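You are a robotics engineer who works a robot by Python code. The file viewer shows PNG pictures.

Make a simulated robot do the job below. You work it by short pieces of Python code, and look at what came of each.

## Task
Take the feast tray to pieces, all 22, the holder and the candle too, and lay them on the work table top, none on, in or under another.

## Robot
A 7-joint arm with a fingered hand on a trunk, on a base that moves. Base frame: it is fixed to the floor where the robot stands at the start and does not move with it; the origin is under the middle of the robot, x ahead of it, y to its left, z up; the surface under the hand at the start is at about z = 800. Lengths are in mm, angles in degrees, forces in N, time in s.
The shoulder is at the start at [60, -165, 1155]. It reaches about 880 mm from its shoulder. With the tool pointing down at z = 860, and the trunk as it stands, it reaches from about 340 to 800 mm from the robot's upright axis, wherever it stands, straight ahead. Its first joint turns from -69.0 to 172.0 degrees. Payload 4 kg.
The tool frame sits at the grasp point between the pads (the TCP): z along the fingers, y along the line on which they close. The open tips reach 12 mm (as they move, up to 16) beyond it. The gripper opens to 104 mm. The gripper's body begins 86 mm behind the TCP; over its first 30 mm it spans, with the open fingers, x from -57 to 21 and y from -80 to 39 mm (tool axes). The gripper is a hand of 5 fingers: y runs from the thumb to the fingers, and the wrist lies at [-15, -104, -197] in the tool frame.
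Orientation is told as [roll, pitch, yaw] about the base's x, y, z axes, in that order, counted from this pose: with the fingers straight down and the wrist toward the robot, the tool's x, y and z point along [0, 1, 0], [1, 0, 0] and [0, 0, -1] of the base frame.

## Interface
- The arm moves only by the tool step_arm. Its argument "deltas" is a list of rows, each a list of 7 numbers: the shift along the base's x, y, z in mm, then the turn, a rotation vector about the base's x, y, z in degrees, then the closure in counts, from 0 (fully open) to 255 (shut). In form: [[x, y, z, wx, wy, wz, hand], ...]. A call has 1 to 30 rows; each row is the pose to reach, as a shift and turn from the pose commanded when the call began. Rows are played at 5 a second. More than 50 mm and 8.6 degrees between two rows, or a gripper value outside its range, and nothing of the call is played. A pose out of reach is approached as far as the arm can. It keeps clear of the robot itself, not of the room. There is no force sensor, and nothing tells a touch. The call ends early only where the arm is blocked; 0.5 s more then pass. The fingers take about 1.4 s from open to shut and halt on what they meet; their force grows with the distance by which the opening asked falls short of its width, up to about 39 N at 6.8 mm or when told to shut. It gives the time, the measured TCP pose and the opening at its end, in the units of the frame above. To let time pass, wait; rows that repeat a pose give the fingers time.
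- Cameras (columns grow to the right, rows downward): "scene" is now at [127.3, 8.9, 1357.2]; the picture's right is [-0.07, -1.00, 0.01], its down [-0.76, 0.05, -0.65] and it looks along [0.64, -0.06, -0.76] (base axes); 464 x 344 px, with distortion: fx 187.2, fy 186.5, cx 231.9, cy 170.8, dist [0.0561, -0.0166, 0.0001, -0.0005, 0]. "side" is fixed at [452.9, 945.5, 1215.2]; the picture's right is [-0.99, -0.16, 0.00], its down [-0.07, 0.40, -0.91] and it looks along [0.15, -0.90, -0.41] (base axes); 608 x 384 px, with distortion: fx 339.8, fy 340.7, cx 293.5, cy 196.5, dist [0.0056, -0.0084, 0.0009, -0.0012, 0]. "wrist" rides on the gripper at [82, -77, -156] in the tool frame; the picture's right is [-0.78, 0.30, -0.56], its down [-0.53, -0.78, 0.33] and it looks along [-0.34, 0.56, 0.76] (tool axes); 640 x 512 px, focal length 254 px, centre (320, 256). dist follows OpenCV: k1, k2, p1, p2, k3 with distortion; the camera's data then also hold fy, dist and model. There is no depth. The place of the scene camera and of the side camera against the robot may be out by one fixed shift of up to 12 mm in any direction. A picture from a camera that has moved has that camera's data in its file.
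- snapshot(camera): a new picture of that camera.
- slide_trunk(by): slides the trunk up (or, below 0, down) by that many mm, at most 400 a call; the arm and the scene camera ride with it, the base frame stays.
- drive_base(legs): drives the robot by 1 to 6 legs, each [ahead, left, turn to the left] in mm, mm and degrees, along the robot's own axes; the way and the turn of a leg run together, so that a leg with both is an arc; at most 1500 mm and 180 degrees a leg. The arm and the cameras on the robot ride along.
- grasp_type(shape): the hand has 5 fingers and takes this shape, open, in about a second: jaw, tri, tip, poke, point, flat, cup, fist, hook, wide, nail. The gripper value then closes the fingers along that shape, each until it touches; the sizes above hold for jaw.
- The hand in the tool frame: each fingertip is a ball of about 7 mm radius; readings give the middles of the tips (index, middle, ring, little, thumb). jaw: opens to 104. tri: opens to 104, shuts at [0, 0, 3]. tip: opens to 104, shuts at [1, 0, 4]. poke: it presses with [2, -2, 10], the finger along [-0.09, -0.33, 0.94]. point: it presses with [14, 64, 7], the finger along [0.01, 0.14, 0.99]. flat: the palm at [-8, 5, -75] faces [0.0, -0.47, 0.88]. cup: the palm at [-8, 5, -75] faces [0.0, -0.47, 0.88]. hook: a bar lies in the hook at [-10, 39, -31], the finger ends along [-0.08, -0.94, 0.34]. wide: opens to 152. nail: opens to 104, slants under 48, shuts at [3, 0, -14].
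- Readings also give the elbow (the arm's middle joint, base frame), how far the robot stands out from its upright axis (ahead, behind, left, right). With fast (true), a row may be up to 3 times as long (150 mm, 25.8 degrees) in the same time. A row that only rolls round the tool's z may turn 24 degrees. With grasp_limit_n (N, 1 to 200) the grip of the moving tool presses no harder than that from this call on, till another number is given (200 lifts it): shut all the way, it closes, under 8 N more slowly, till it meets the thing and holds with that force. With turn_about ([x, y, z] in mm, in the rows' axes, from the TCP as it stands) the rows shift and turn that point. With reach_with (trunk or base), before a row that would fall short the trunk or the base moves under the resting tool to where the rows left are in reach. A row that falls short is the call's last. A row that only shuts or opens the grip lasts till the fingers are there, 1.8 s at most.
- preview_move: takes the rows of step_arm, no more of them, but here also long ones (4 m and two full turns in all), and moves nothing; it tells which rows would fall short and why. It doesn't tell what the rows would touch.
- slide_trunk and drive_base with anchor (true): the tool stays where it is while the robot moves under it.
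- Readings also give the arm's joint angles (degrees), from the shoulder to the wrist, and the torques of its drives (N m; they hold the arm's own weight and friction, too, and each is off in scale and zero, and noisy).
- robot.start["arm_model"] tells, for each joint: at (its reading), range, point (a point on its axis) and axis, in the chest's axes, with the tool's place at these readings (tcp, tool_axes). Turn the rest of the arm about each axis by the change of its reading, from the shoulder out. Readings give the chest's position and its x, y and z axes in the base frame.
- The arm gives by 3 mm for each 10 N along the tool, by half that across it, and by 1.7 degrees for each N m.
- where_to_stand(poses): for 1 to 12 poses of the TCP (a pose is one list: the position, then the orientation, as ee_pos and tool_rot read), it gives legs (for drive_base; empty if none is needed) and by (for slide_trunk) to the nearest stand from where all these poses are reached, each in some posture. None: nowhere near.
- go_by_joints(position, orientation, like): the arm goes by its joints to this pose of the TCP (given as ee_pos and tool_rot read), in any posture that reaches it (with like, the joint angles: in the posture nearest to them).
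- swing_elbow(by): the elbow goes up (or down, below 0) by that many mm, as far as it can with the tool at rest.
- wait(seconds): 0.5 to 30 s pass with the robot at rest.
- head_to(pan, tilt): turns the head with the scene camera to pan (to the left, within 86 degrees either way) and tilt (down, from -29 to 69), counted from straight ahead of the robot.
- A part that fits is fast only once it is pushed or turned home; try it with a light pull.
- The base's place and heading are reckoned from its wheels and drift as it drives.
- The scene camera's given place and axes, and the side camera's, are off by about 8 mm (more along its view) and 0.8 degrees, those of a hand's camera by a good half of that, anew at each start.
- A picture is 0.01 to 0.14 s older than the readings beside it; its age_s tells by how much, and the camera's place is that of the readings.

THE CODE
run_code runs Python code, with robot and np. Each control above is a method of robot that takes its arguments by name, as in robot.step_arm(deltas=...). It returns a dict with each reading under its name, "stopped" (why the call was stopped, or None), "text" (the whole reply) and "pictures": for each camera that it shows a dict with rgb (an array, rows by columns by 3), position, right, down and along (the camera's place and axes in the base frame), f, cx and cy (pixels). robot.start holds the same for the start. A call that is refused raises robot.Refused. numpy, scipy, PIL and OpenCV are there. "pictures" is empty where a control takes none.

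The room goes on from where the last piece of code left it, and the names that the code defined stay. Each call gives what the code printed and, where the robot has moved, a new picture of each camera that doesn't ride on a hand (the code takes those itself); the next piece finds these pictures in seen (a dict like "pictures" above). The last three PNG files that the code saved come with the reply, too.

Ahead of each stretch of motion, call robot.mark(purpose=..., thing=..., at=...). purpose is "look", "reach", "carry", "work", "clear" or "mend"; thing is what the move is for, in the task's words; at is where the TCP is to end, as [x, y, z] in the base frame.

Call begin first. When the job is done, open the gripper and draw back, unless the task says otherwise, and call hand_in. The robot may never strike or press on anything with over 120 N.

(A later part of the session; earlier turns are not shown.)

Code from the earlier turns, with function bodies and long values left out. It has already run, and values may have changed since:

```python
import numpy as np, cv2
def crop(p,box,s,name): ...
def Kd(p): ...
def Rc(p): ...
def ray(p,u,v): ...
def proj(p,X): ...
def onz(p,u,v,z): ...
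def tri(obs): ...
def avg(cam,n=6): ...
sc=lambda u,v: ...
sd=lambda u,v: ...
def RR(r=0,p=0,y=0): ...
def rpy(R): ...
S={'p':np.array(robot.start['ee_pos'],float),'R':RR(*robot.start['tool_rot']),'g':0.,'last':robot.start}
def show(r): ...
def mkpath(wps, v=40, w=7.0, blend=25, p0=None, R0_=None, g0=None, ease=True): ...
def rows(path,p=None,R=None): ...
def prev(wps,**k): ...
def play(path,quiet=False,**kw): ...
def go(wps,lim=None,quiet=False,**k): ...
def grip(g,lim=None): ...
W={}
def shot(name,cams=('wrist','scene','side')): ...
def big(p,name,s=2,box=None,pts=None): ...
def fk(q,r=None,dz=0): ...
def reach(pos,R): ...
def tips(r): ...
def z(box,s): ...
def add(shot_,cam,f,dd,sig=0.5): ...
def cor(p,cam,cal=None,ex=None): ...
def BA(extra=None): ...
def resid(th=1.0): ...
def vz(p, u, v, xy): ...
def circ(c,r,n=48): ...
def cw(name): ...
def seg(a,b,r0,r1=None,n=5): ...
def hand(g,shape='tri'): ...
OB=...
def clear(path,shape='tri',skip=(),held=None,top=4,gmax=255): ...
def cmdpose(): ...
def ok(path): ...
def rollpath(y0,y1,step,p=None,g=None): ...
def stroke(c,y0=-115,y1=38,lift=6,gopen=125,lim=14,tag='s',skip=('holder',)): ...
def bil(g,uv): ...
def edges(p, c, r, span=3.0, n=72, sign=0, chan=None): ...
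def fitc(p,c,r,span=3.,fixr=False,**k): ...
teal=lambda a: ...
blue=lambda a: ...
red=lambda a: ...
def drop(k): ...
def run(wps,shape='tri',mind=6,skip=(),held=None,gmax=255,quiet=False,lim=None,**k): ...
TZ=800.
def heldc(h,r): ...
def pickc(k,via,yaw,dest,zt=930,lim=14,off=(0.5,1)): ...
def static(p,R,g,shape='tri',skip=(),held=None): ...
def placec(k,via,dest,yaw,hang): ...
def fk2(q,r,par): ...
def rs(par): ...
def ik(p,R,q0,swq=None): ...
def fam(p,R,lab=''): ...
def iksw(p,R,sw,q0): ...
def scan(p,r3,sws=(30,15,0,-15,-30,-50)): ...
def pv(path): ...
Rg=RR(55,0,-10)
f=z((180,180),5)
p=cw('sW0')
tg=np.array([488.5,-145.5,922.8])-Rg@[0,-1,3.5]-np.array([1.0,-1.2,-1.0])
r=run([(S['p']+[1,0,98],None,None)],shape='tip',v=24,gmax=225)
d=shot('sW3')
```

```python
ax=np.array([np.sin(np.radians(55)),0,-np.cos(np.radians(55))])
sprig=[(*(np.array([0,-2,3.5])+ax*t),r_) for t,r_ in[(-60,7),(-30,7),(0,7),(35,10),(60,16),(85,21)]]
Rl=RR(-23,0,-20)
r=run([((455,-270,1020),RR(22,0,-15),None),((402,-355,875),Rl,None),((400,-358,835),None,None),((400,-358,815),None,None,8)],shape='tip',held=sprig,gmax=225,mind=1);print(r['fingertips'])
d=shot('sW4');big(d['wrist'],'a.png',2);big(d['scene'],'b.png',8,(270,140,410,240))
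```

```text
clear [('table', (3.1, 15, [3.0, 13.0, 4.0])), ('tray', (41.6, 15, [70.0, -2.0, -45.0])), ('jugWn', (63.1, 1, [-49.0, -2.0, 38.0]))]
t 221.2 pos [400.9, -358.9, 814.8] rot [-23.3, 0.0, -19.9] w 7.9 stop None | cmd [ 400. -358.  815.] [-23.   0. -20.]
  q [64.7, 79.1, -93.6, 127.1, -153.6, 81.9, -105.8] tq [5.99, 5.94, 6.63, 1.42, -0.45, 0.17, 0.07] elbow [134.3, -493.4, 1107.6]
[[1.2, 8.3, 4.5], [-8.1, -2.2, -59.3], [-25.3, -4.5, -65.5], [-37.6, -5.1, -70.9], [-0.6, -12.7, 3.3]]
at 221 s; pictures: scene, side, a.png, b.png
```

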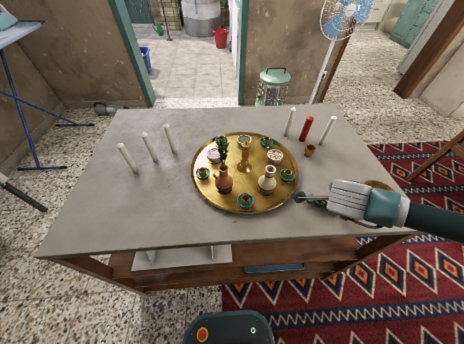

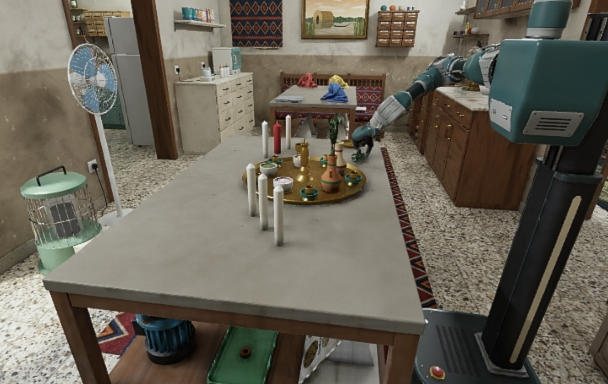

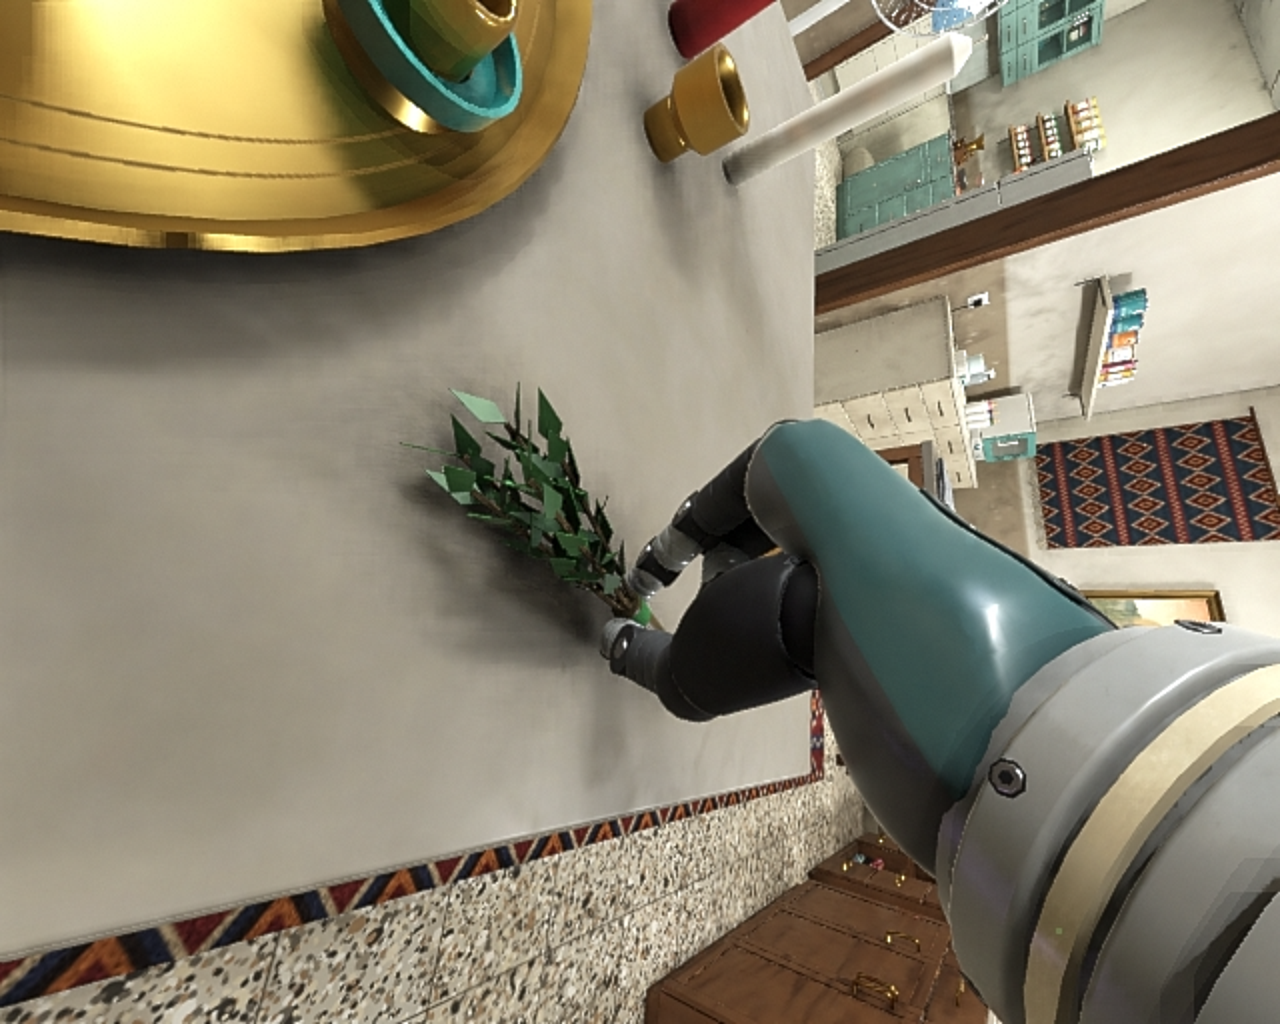

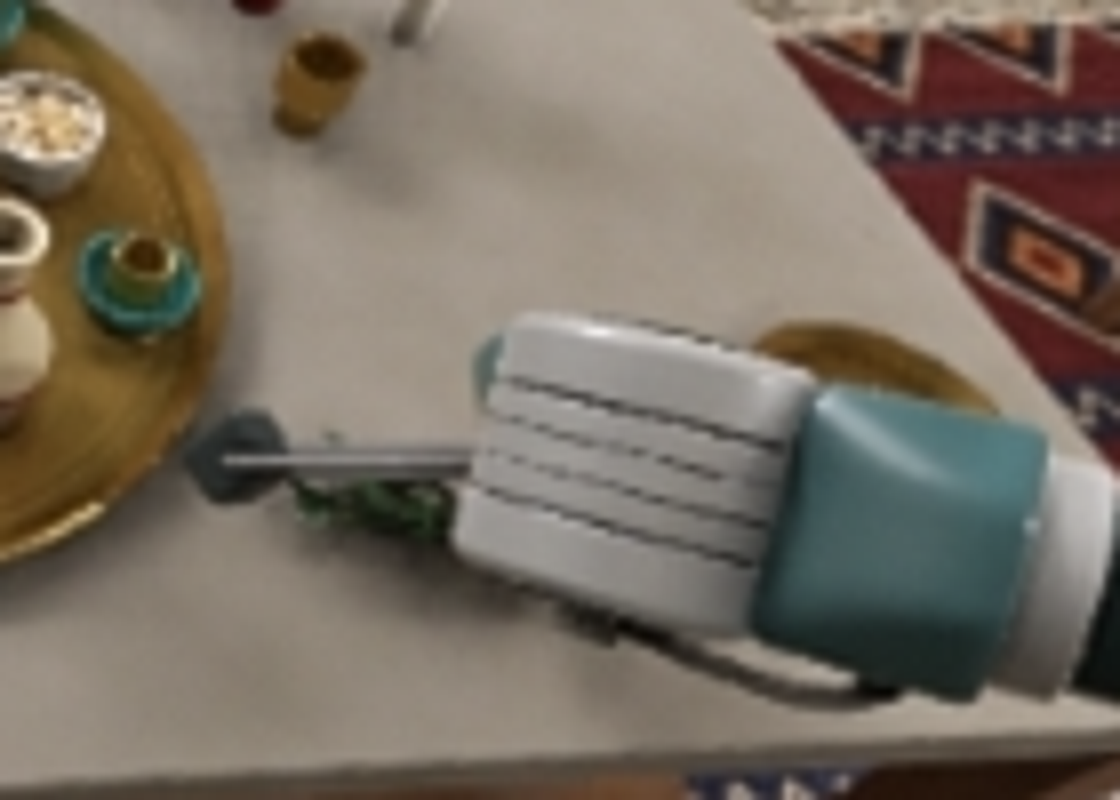

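```python
robot.mark(purpose='clear',thing='myrtle sprig from the white jug',at=[400,-358,870])
q=S['p'];r=play([(q,S['R'],215),(q,S['R'],155)])
d=shot('sW5');big(d['wrist'],'a.png',4,(170,160,420,380))
PO=np.array([499.8,-4,924.])
for th,yw in [(55,5),(50,0),(50,10),(55,15),(50,20)]:
    Rg=RR(th,0,yw)
    a=[((400,-358,880),None,None),((440,-230,1000),RR(15,0,-5),None),(PO-Rg[:,2]*100+[0,0,15],Rg,150),(PO-Rg[:,2]*35,Rg,None),(PO,Rg,None)]
    b=[(PO+[0,0,85],Rg,None),((460,100,1010),RR(25,0,yw+8),None),((410,200,880),RR(-22,0,25),None),((410,200,815),None,None)]
    print(th,yw,'A:',pv(mkpath(a)),'| AB:',pv(mkpath(a+b,v=48,w=8.4)))
    clear(mkpath(a),'tip',skip=('sprigOs','table','sprigO'))
```

```text
t 223.2 pos [400.7, -359.1, 814.9] rot [-23.3, 0.0, -19.9] w 39.6 stop None | cmd [ 400. -358.  815.] [-23.   0. -20.]
  q [64.7, 79.2, -93.6, 127.1, -153.6, 82.0, -105.8] tq [6.04, 5.16, 6.51, 1.12, -0.58, 0.15, 0.08] elbow [134.3, -493.4, 1107.6]
55 5 A: every row is in reach | AB: every row is in reach
clear [('jugOn', (8.2, 17, [0.0, -28.0, 3.0])), ('jugWn', (29.5, 17, [-39.0, -4.0, -113.0])), ('stem', (40.7, 17, [-42.0, 24.0, -99.0])), ('stud', (44.3, 17, [-42.0, 24.0, -99.0]))]
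50 0 A: every row is in reach | AB: every row is in reach
clear [('jugOn', (7.8, 16, [0.0, -28.0, 3.0])), ('jugWn', (38.1, 16, [-40.0, 10.0, -106.0])), ('stem', (49.1, 16, [-41.0, 21.0, -58.0])), ('jugO', (52.1, 16, [0.0, -28.0, 3.0]))]
50 10 A: every row is in reach | AB: every row is in reach
clear [('jugOn', (8.3, 16, [0.0, -28.0, 3.0])), ('stem', (36.5, 16, [-41.0, 22.0, -70.0])), ('stud', (37.0, 16, [-42.0, 24.0, -99.0])), ('jugWn', (39.8, 15, [-41.0, -15.0, -70.0]))]
55 15 A: every row is in reach | AB: every row is in reach
clear [('jugOn', (8.7, 17, [0.0, -28.0, 3.0])), ('stem', (24.7, 17, [-42.0, 24.0, -99.0])), ('stud', (25.8, 17, [-42.0, 24.0, -99.0])), ('jugWn', (33.7, 17, [-37.0, -17.0, -121.0]))]
50 20 A: every row is in reach | AB: every row is in reach
clear [('jugOn', (8.9, 17, [0.0, -28.0, 3.0])), ('stud', (20.5, 17, [-42.0, 24.0, -99.0])), ('stem', (25.1, 17, [-42.0, 24.0, -99.0])), ('jugWn', (45.8, 17, [-41.0, -15.0, -70.0]))]
at 223 s; pictures: scene, side, a.png
```

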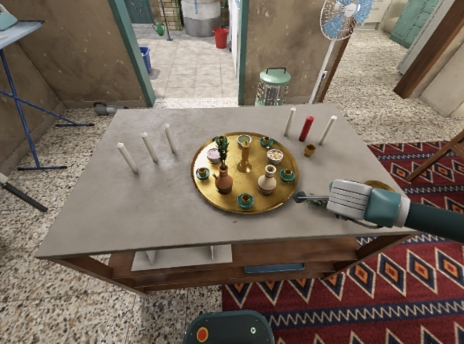

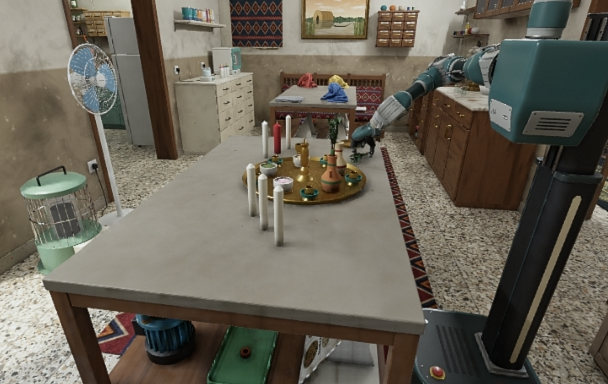

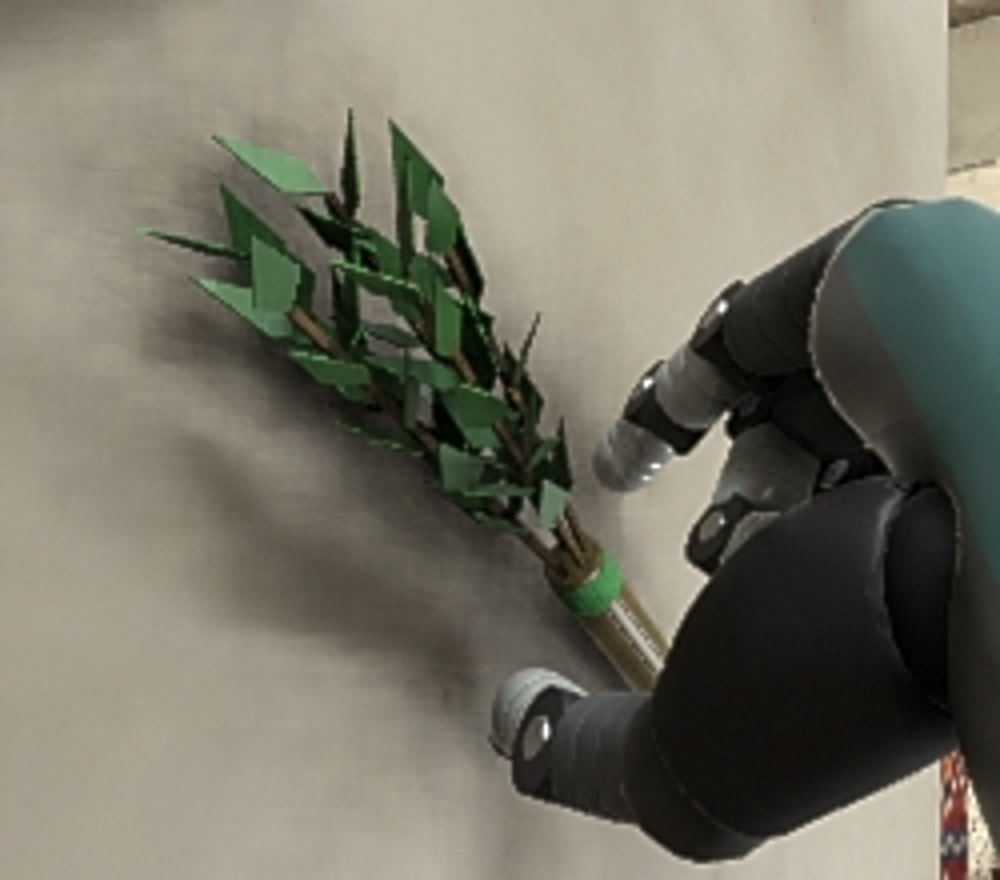

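```python
robot.mark(purpose='reach',thing='myrtle sprig in the red clay jug',at=list(PO))
Rg=RR(53,0,6)
r=run([((400,-358,880),None,None,30),((440,-230,1000),RR(15,0,-5),None),(PO-Rg[:,2]*100+[0,0,15],Rg,150),(PO-Rg[:,2]*35,Rg,None,25)],shape='tip',mind=3);print(r['fingertips'])
for i,t in enumerate((-50,-20,10,40,65,85)): OB[f'lyW{i}']=(402+.34*t,-356+.94*t,TZ,815 if t<20 else 835,9 if t<20 else 20)
d=shot('sO0');big(d['wrist'],'a.png',5,(180,180,400,400),tips(r));big(avg('side',3),'b.png',10,(300,80,400,200))
```

```text
clear [('table', (6.3, 0, [3.0, 27.0, 4.0])), ('sprigO', (9.7, 17, [3.0, 28.0, 4.0])), ('sprigOs', (25.3, 17, [3.0, 28.0, 4.0]))]
t 227.8 pos [504.1, -33.0, 945.0] rot [52.8, -0.2, 5.9] w 41.7 stop None | cmd [502.7 -31.8 945.1] [53. -0.  6.]
  q [68.6, 63.4, -82.3, 116.1, -103.6, 22.6, -113.8] tq [8.83, 2.99, 8.2, 0.96, 0.16, -1.3, -0.02] elbow [220.6, -460.9, 1083.1]
[[-0.4, 27.9, 4.8], [-7.8, -4.3, -47.3], [-24.5, -7.0, -56.4], [-36.0, -8.0, -61.7], [0.1, -29.4, 2.9]]
at 228 s; pictures: scene, side, a.png, b.png
```

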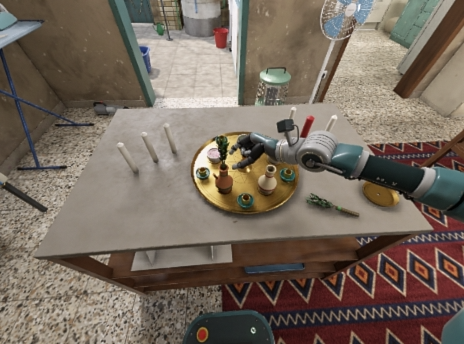

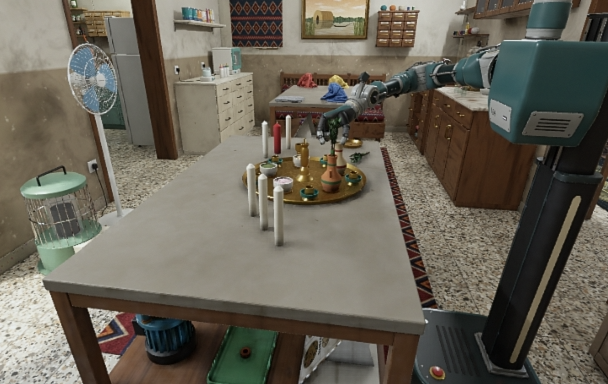

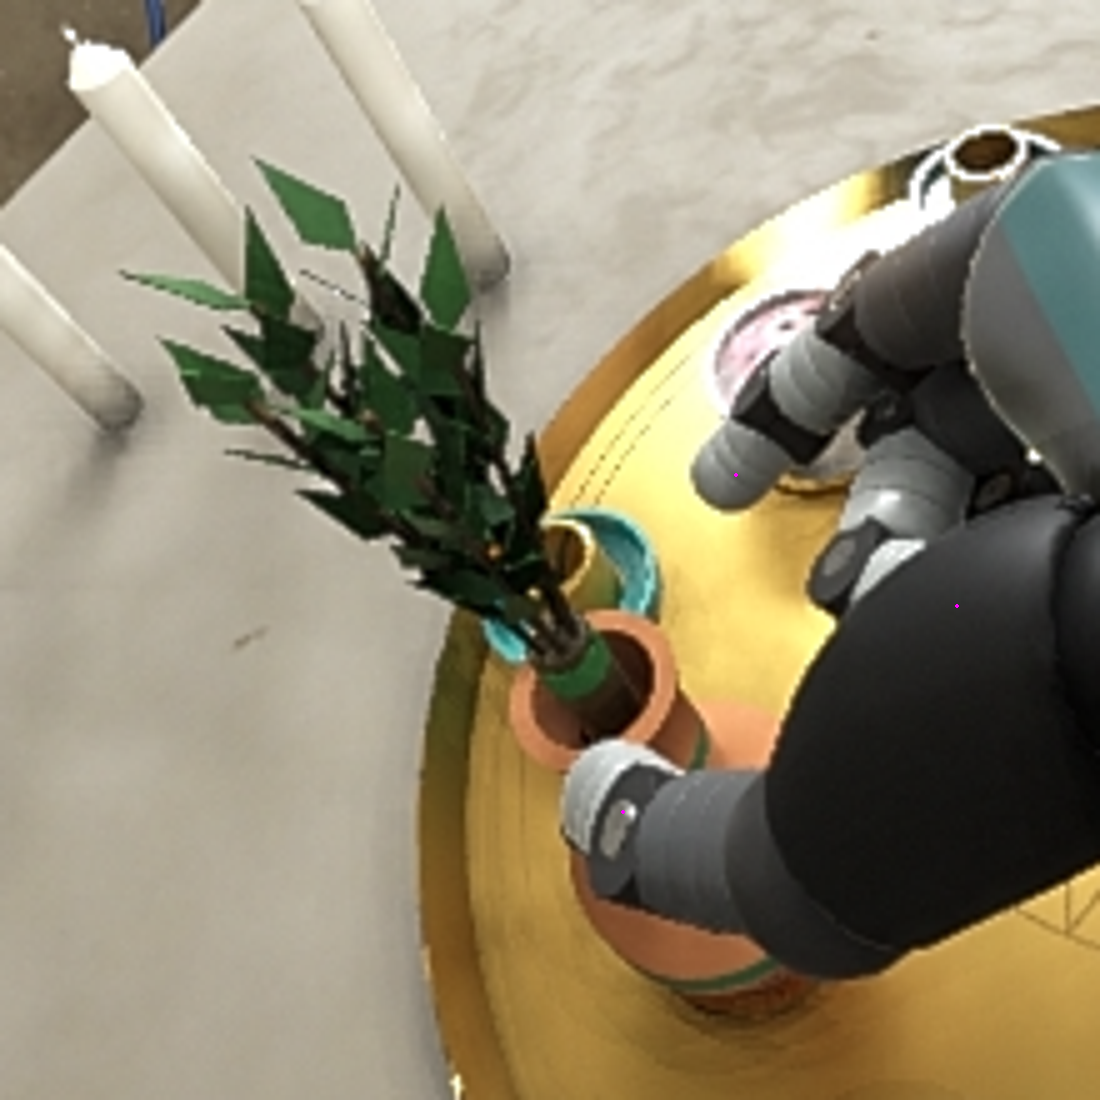

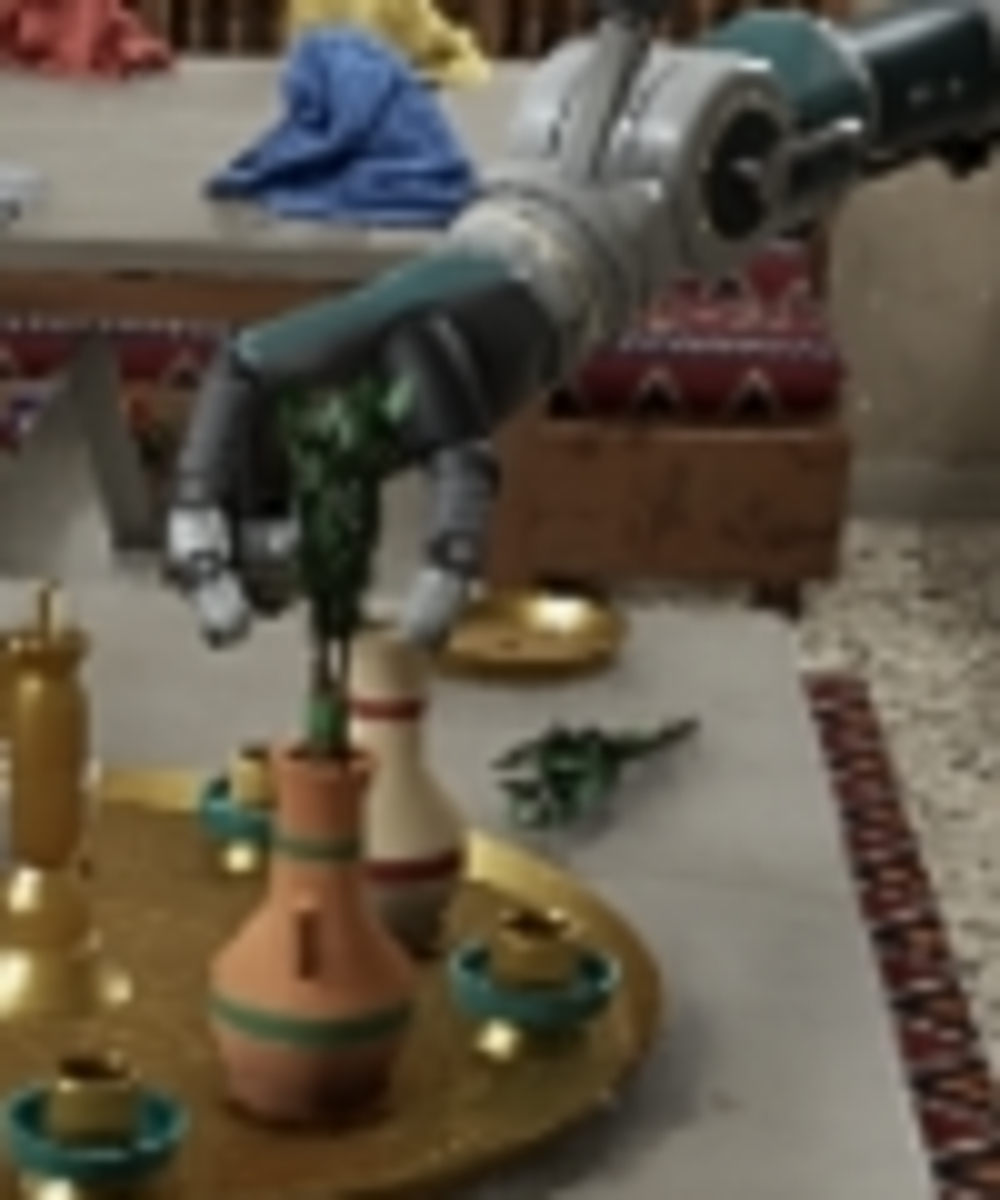

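```python
f=z((180,180),5);p=cw('sO0')
b=onz(p,*f(573,664),921);print(b,onz(p,*f(557,640),929),onz(p,*f(592,688),911))
tg=np.array([b[0],b[1]+.5,922.8])-Rg@[0,-1.5,3.5]-np.array([1.0,-1.0,-0.3]);print(tg)
r=run([(tg,None,165)],shape='tip',v=16,skip=('sprigOs','sprigO'),mind=3)
r=grip(255,lim=9)
assert 4<r['width']<14
d=shot('sO1');big(d['wrist'],'a.png',5,(180,180,400,400))
robot.mark(purpose='carry',thing='myrtle sprig from the clay jug',at=[405,215,815])
drop('sprigO sprigOs')
r=go([(S['p']+[0,0,20],None,None,14),(S['p']+[0,0,85],None,None,24)]);print(r['fingertips'])
d=shot('sO2');big(d['wrist'],'c.png',5,(180,180,400,400));big(avg('side',3),'b.png',9,(290,60,390,200))
```

```text
[500.3  -1.8 921. ] [500.7  -1.8 929. ] [500.6  -1.4 911. ]
[501.1  -3.  925.2]
clear [('jugOn', (5.7, 3, [0.0, -25.0, 3.0])), ('jugWn', (34.7, 1, [-41.0, -15.0, -70.0])), ('stem', (39.3, 3, [-41.0, 22.0, -70.0]))]
t 229.1 pos [501.4, -4.6, 925.4] rot [52.8, -0.2, 5.9] w 39.1 stop None | cmd [501.1  -3.  925.2] [53. -0.  6.]
  q [64.6, 58.9, -80.9, 116.1, -116.6, 23.2, -103.3] tq [8.69, 2.91, 8.48, 0.95, -0.09, -1.2, 0.04] elbow [238.5, -444.5, 1062.2]
t 231.5 pos [501.5, -4.7, 925.4] rot [52.8, -0.2, 5.9] w 9.0 stop None | cmd [501.1  -3.  925.2] [53. -0.  6.]
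  q [64.6, 58.9, -80.9, 116.1, -116.6, 23.2, -103.3] tq [8.96, 3.29, 8.27, 1.41, -0.04, -1.25, 0.01] elbow [238.5, -444.5, 1062.2]
  tips [[0.5, 7.6, 4.3], [-6.9, -4.4, -51.3], [-25.1, -6.8, -60.7], [-36.5, -7.4, -66.2], [-0.2, -13.6, 1.7]]
t 233.2 pos [501.6, -4.5, 1010.1] rot [52.8, -0.1, 5.9] w 8.1 stop None | cmd [ 501.1   -3.  1010.2] [53. -0.  6.]
  q [73.1, 60.3, -76.7, 119.4, -106.4, 31.8, -104.2] tq [8.67, 2.81, 8.66, 0.46, 0.09, -1.29, -0.03] elbow [240.7, -450.3, 1097.6]
[[0.5, 7.6, 4.3], [-8.4, -2.1, -58.1], [-24.9, -4.6, -64.6], [-36.7, -6.1, -70.0], [-0.2, -13.6, 1.7]]
at 233 s; pictures: scene, side, a.png, c.png, b.png
```

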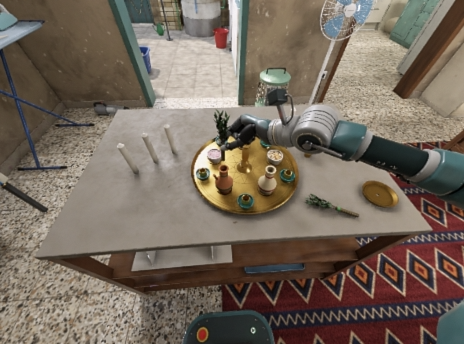

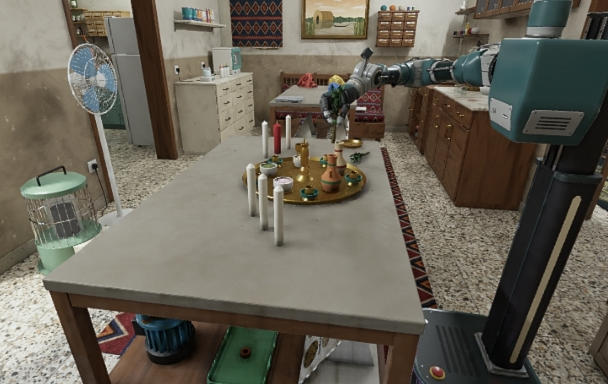

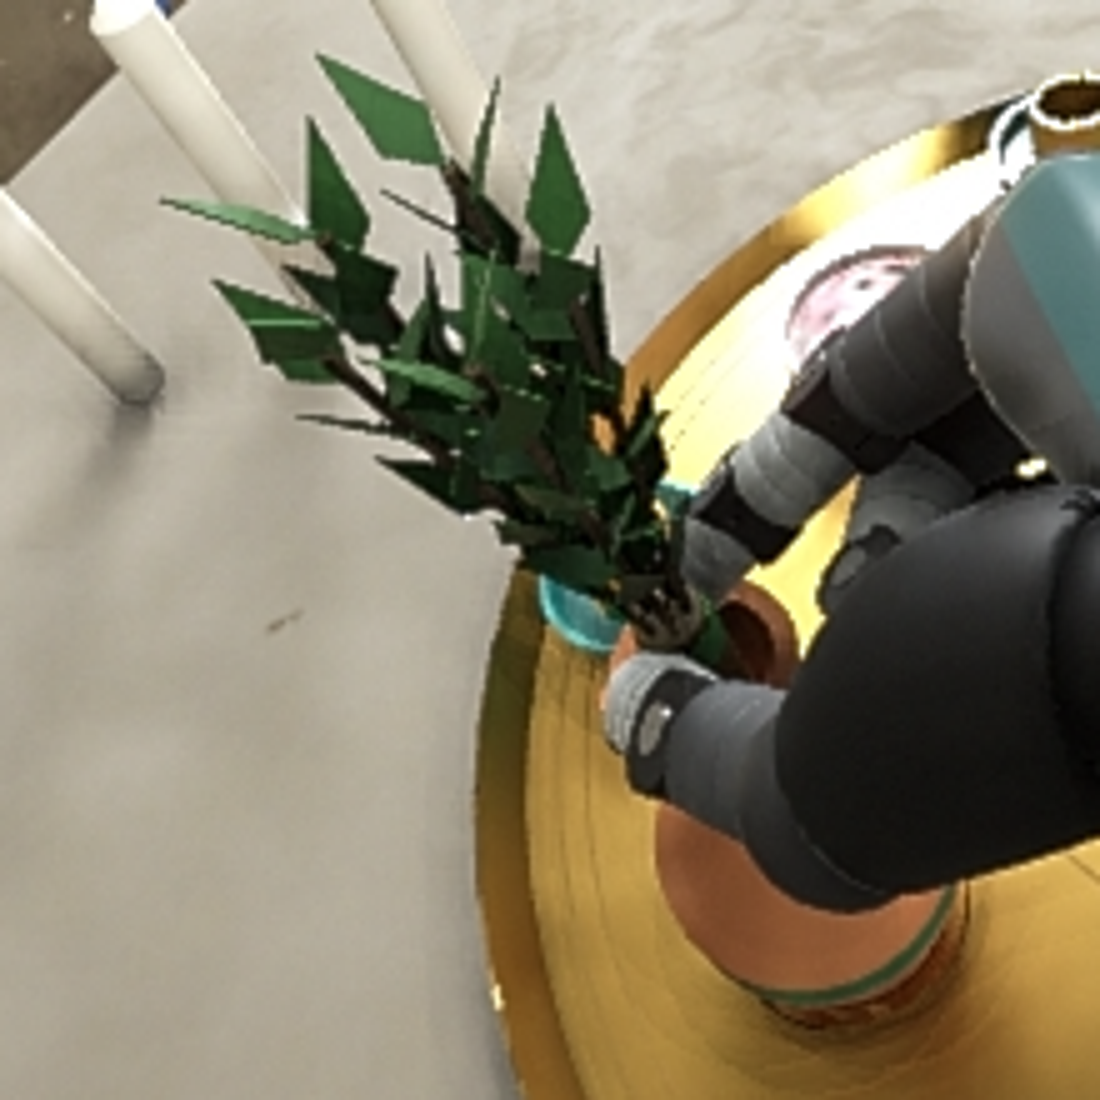

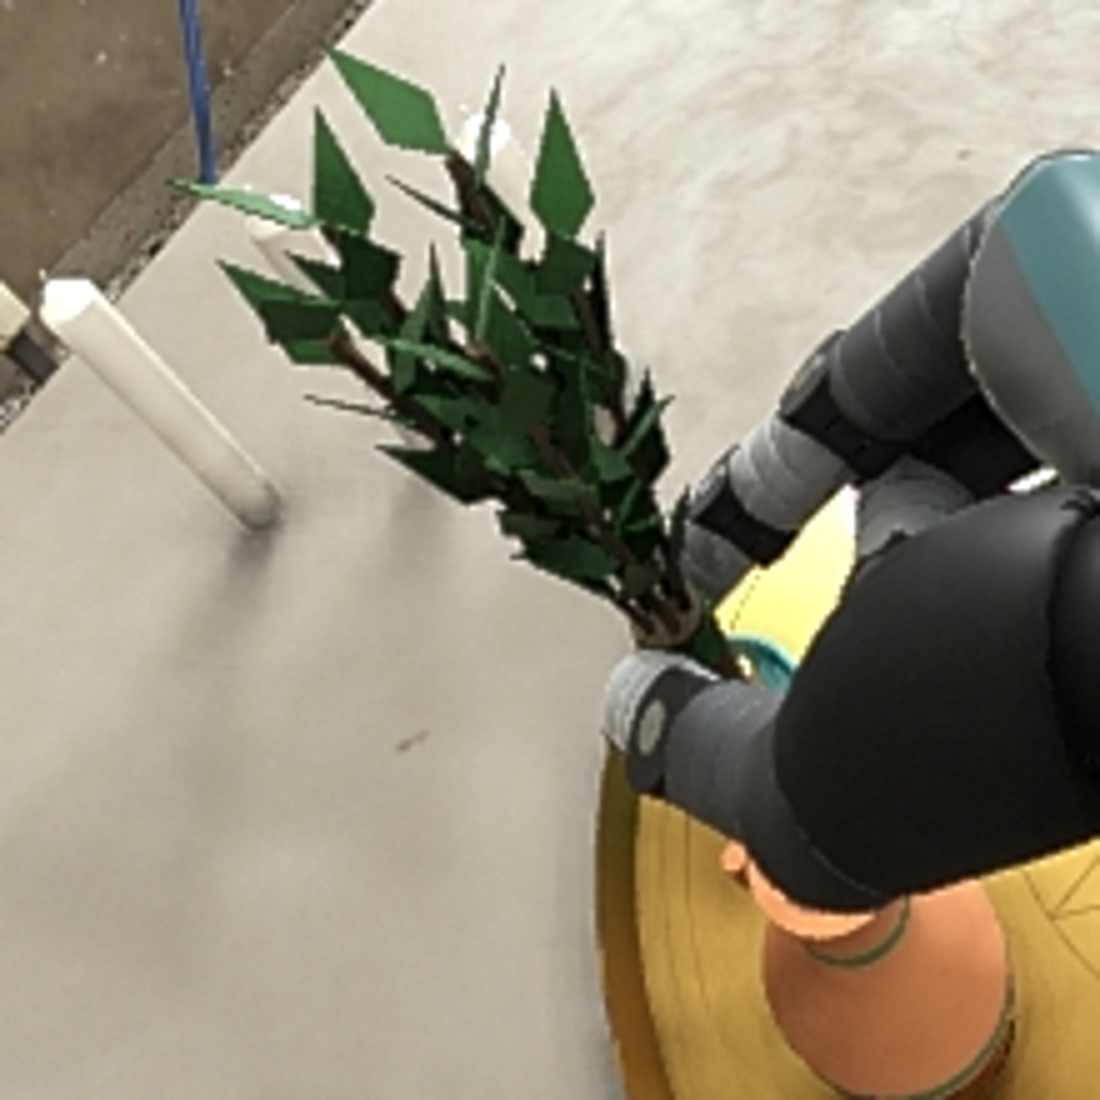

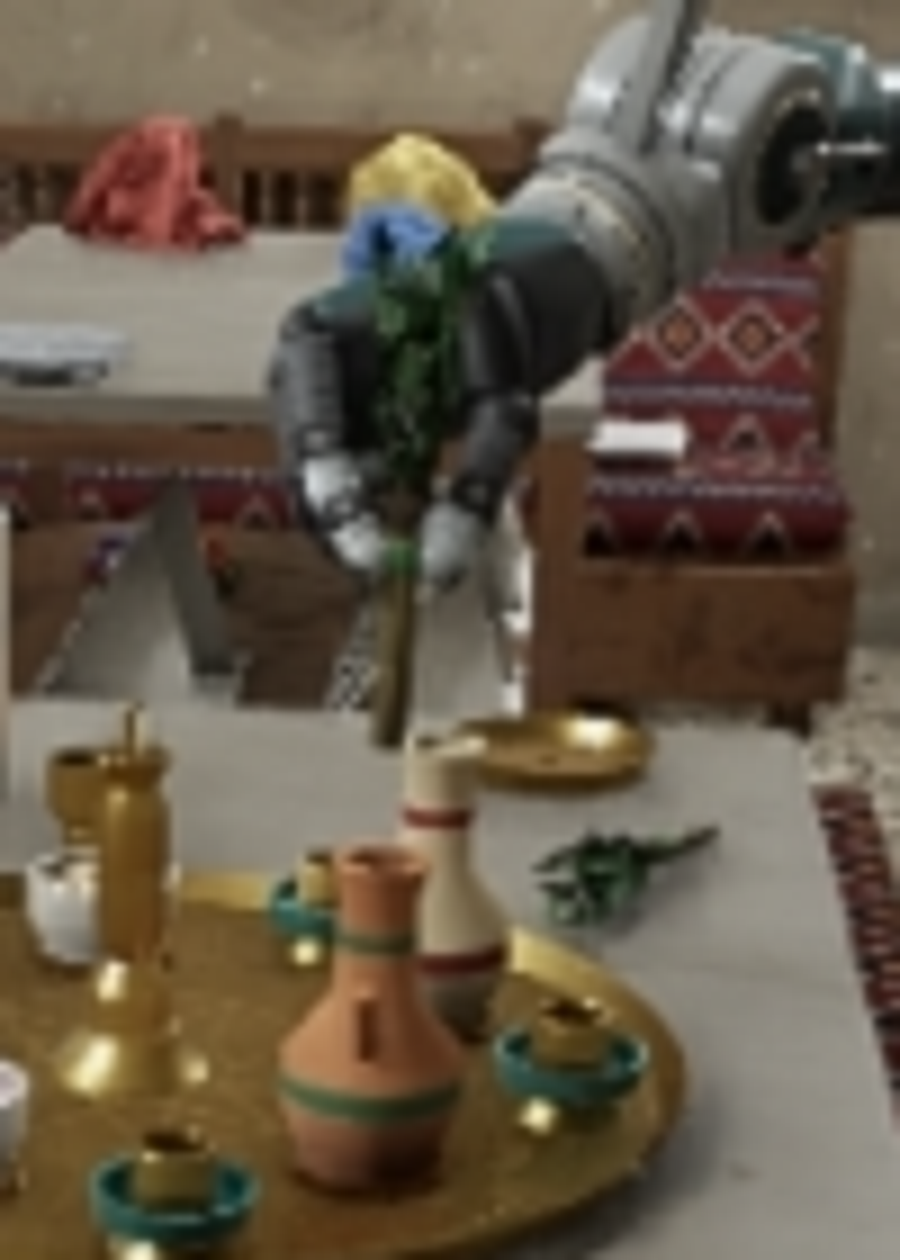

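```python
Rl=RR(-24,0,22)
r=run([((460,90,1005),RR(25,0,14),None),((412,160,880),Rl,None),((410,162,835),None,None),((410,162,815),None,None,8)],shape='tip',held=sprig,gmax=225,mind=1);print(r['fingertips'])
d=shot('sO3');big(d['wrist'],'b.png',4,(170,160,420,380))
robot.mark(purpose='clear',thing='myrtle sprig from the clay jug',at=[410,162,870])
q=S['p'];r=play([(q,S['R'],215),(q,S['R'],155)])
d=shot('sO4');big(d['wrist'],'a.png',2)
for i,t in enumerate((-50,-20,10,40,65,85)): OB[f'lyO{i}']=(410-.37*t,162+.93*t,TZ,815 if t<20 else 835,9 if t<20 else 20)
```

```text
clear [('table', (3.1, 16, [3.0, 13.0, 4.0])), ('jugOn', (27.2, 1, [-49.0, -2.0, 38.0])), ('tray', (41.0, 14, [-49.0, -2.0, 38.0]))]
t 237.7 pos [410.3, 160.4, 814.2] rot [-24.3, -0.1, 22.2] w 7.8 stop None | cmd [410. 162. 815.] [-24.   0.  22.]
  q [72.2, -1.8, -101.5, 104.2, -149.1, 101.9, -103.6] tq [9.62, -2.74, 6.77, 1.12, -0.49, 0.1, 0.1] elbow [382.8, -134.6, 1037.2]
[[0.5, 7.6, 4.3], [-8.4, -2.1, -58.1], [-25.4, -4.2, -65.7], [-37.3, -5.6, -70.2], [1.2, -14.3, 3.1]]
t 239.6 pos [410.1, 160.4, 813.9] rot [-24.3, -0.1, 22.2] w 40.7 stop None | cmd [410. 162. 815.] [-24.   0.  22.]
  q [72.2, -1.8, -101.5, 104.2, -149.1, 101.9, -103.6] tq [10.21, -2.34, 7.45, 1.2, -0.57, 0.22, 0.04] elbow [382.8, -134.6, 1037.2]
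at 240 s; pictures: scene, side, b.png, a.png
```

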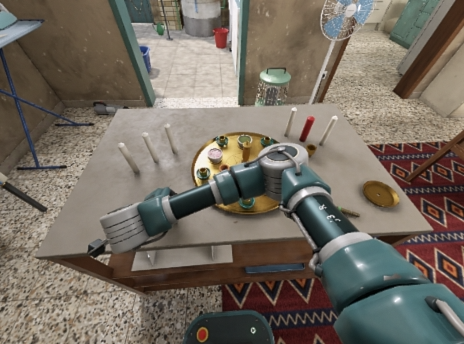

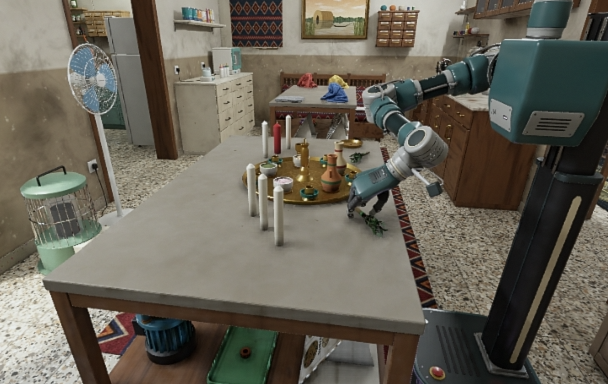

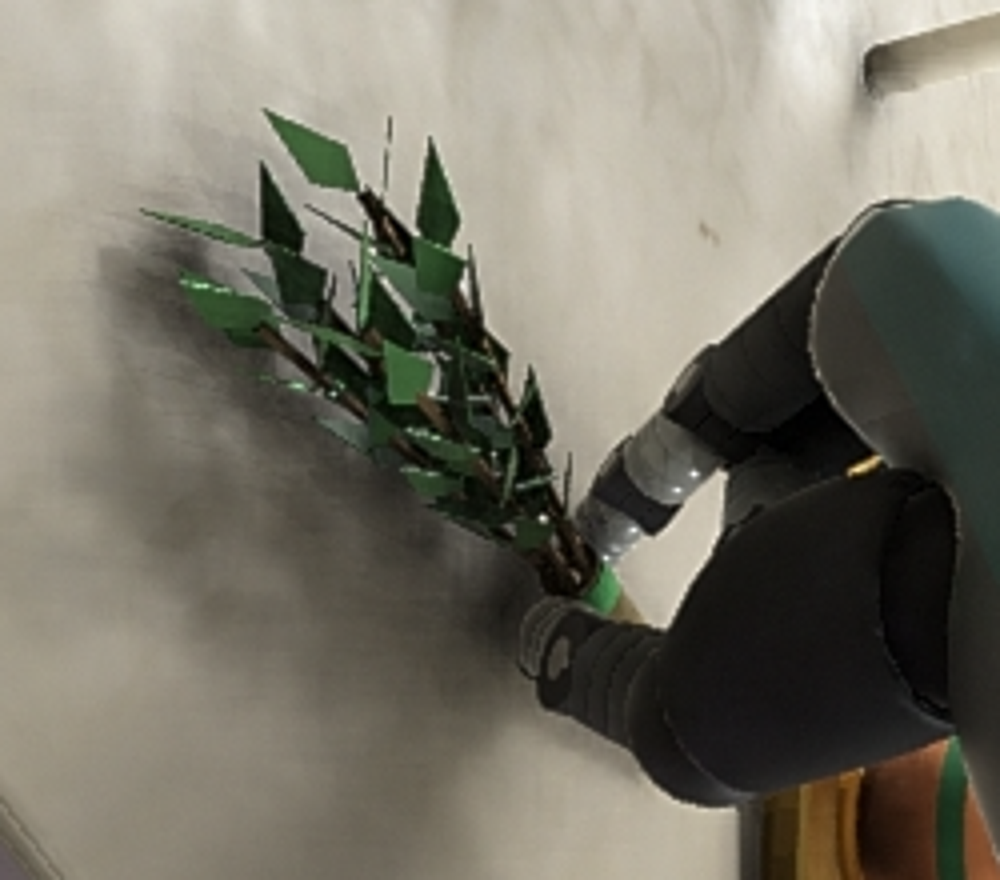

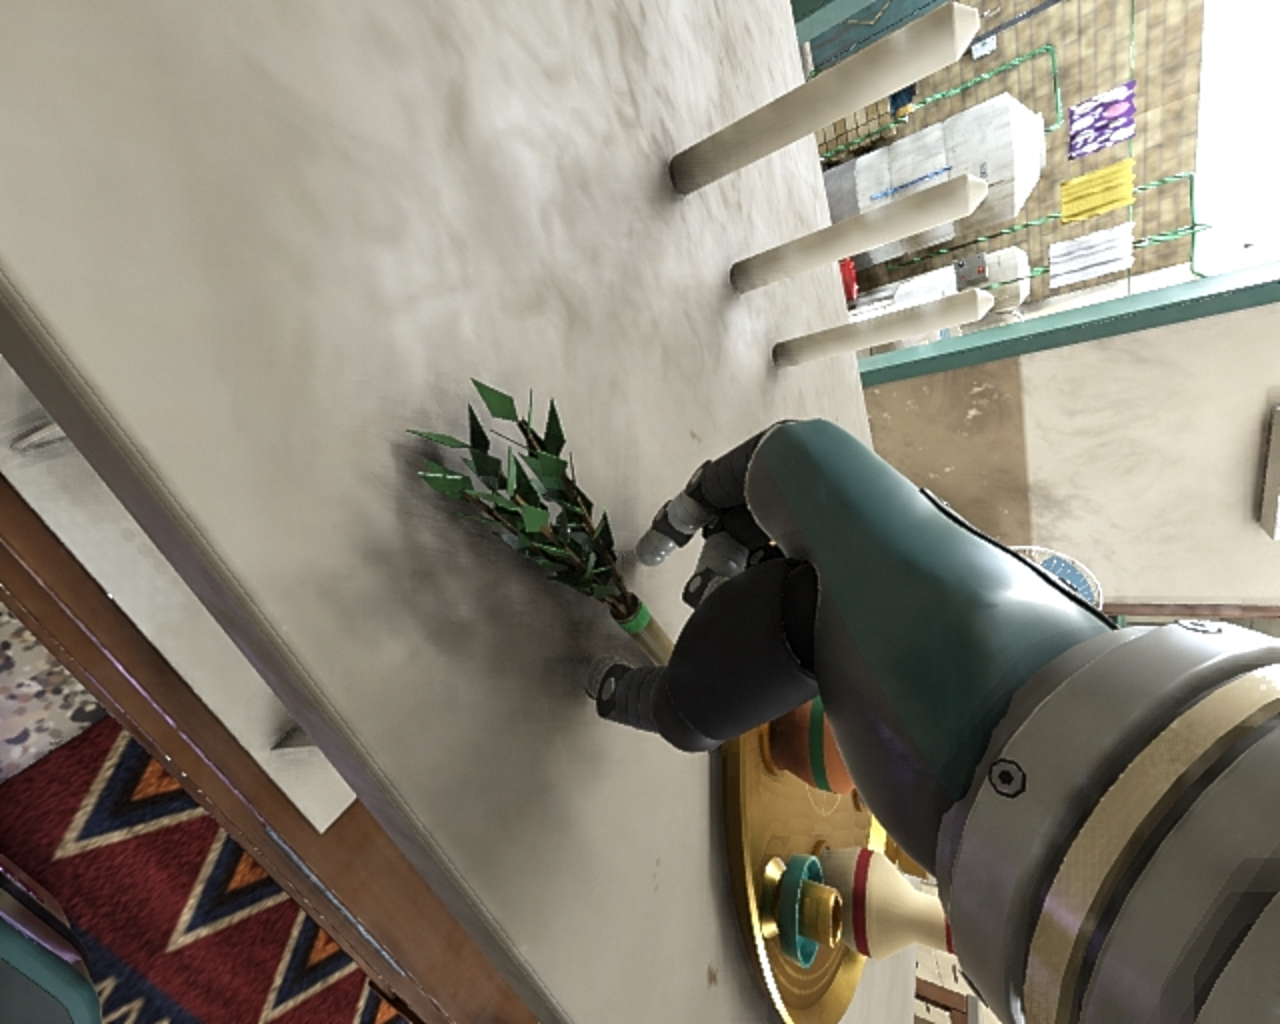

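```python
big(W['sO4']['wrist'],'c.png',10,(360,400,450,500))
JO=np.array([500.5,-1.6])
robot.mark(purpose='reach',thing='red clay jug',at=[*JO,897])
r=run([((410,162,870),None,None,30),((460,70,965),RR(-5,0,10),None),((*(JO+[-1,3]),965),RR(0,0,5),None)],shape='tip',mind=3)
r=robot.grasp_type(shape='tri');S['g']=0;S['last']=r
r=run([((*(JO+[-.5,1.3]),935),None,125),((*(JO+[-.5,1.3]),897),None,130,22)],mind=3)
r=grip(255,lim=14)
d=shot('jO1');big(d['wrist'],'a.png',5,(180,210,400,430))
```

```text
clear [('table', (5.9, 0, [3.0, 27.0, 4.0])), ('lyO2', (12.2, 0, [3.0, 27.0, 4.0])), ('lyO1', (16.1, 0, [0.0, -27.0, 3.0]))]
t 241.8 pos [500.1, 0.3, 964.2] rot [0.0, 0.2, 5.5] w 41.5 stop None | cmd [499.5   1.4 965. ] [-0.  0.  5.]
  q [86.0, 35.9, -83.7, 118.6, -126.2, 86.0, -103.2] tq [10.61, 0.15, 7.29, 0.04, -0.65, -0.2, 0.04] elbow [348.1, -349.0, 1127.2]
clear [('jugOn', (8.8, 5, [0.0, -32.0, 3.0])), ('jugO', (24.0, 5, [0.0, -32.0, 3.0])), ('stem', (60.7, 5, [-41.0, 20.0, -45.0]))]
t 244.6 pos [499.7, -1.5, 896.8] rot [-0.1, 0.1, 5.5] w 51.3 stop None | cmd [500.   -0.3 897. ] [-0.  0.  5.]
  q [79.7, 36.2, -89.1, 117.7, -135.4, 80.9, -100.6] tq [10.71, 1.22, 8.09, 0.76, -0.6, -0.16, 0.04] elbow [343.3, -350.7, 1095.6]
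t 246.4 pos [499.8, -1.6, 897.0] rot [-0.1, 0.1, 5.5] w 17.4 stop None | cmd [500.   -0.3 897. ] [-0.  0.  5.]
  q [79.7, 36.2, -89.1, 117.7, -135.4, 80.9, -100.7] tq [10.37, 0.58, 7.49, 0.75, -0.58, -0.23, 0.0] elbow [343.3, -350.7, 1095.6]
  tips [[9.2, 12.3, 4.5], [-8.3, 15.1, 3.5], [-24.6, -7.6, -56.9], [-36.0, -8.9, -62.3], [0.4, -20.6, 2.5]]
at 246 s; pictures: scene, side, c.png, a.png
```

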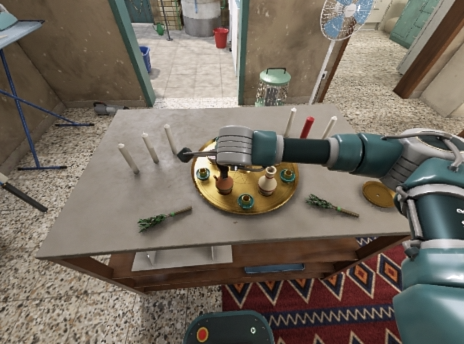

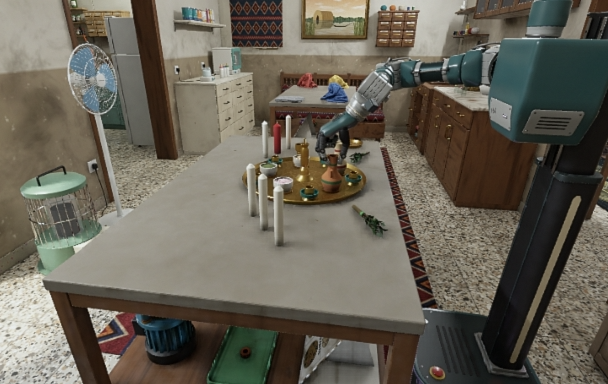

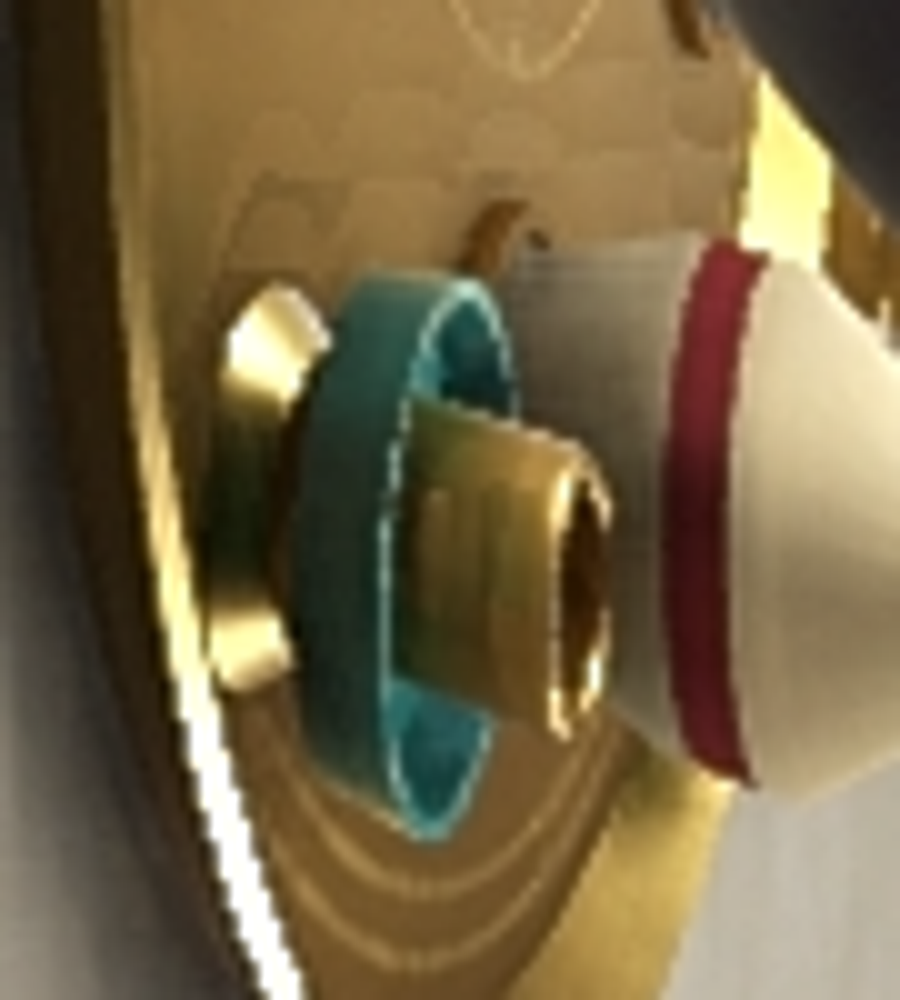

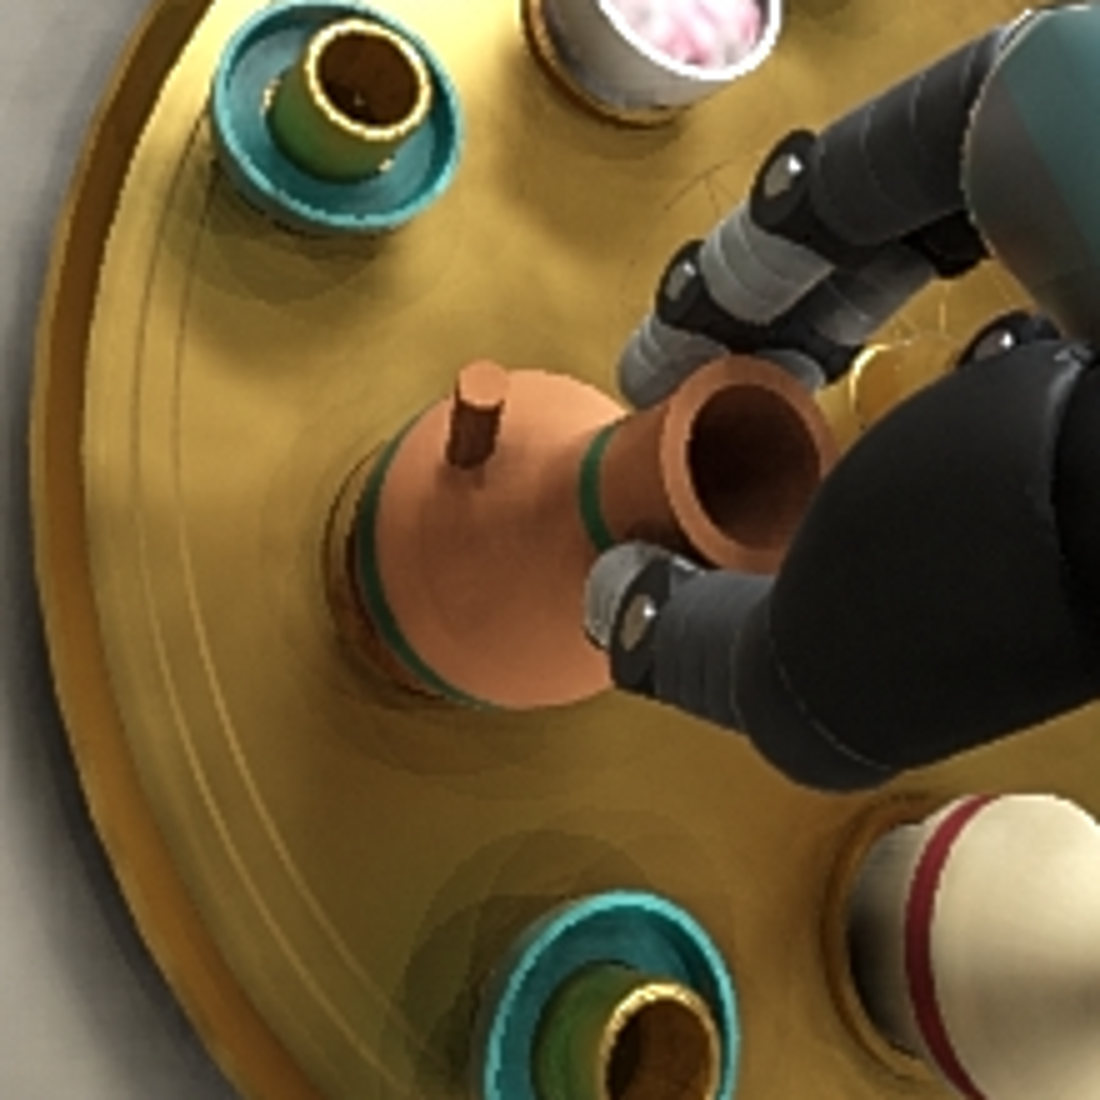

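```python
robot.mark(purpose='carry',thing='red clay jug',at=[490,340,893])
r=go([(S['p']+[0,0,12],None,None,8),(S['p']+[0,0,62],None,None,25)]);print(r['fingertips'])
drop('jugO jugOn')
d=shot('jO2');big(d['wrist'],'a.png',5,(180,210,400,430))
Bs=avg('side',3);big(cor(Bs,'side'),'b.png',10,(290,110,390,210),np.r_[circ((500,-1.6,864),21,24),circ((500,-1.6,802),24,24)])
```

```text
t 247.9 pos [499.0, -1.7, 959.0] rot [-0.3, 0.1, 5.5] w 16.1 stop None | cmd [500.   -0.3 959. ] [-0.  0.  5.]
  q [85.5, 36.4, -84.3, 118.8, -127.0, 85.5, -103.1] tq [11.13, 1.09, 8.68, 0.08, -0.7, -0.48, -0.02] elbow [344.1, -349.5, 1126.3]
[[9.6, 13.2, 4.9], [-9.0, 14.4, 4.4], [-25.3, -5.3, -64.4], [-36.3, -6.0, -70.2], [1.0, -19.1, 3.4]]
at 248 s; pictures: scene, side, a.png, b.png
```

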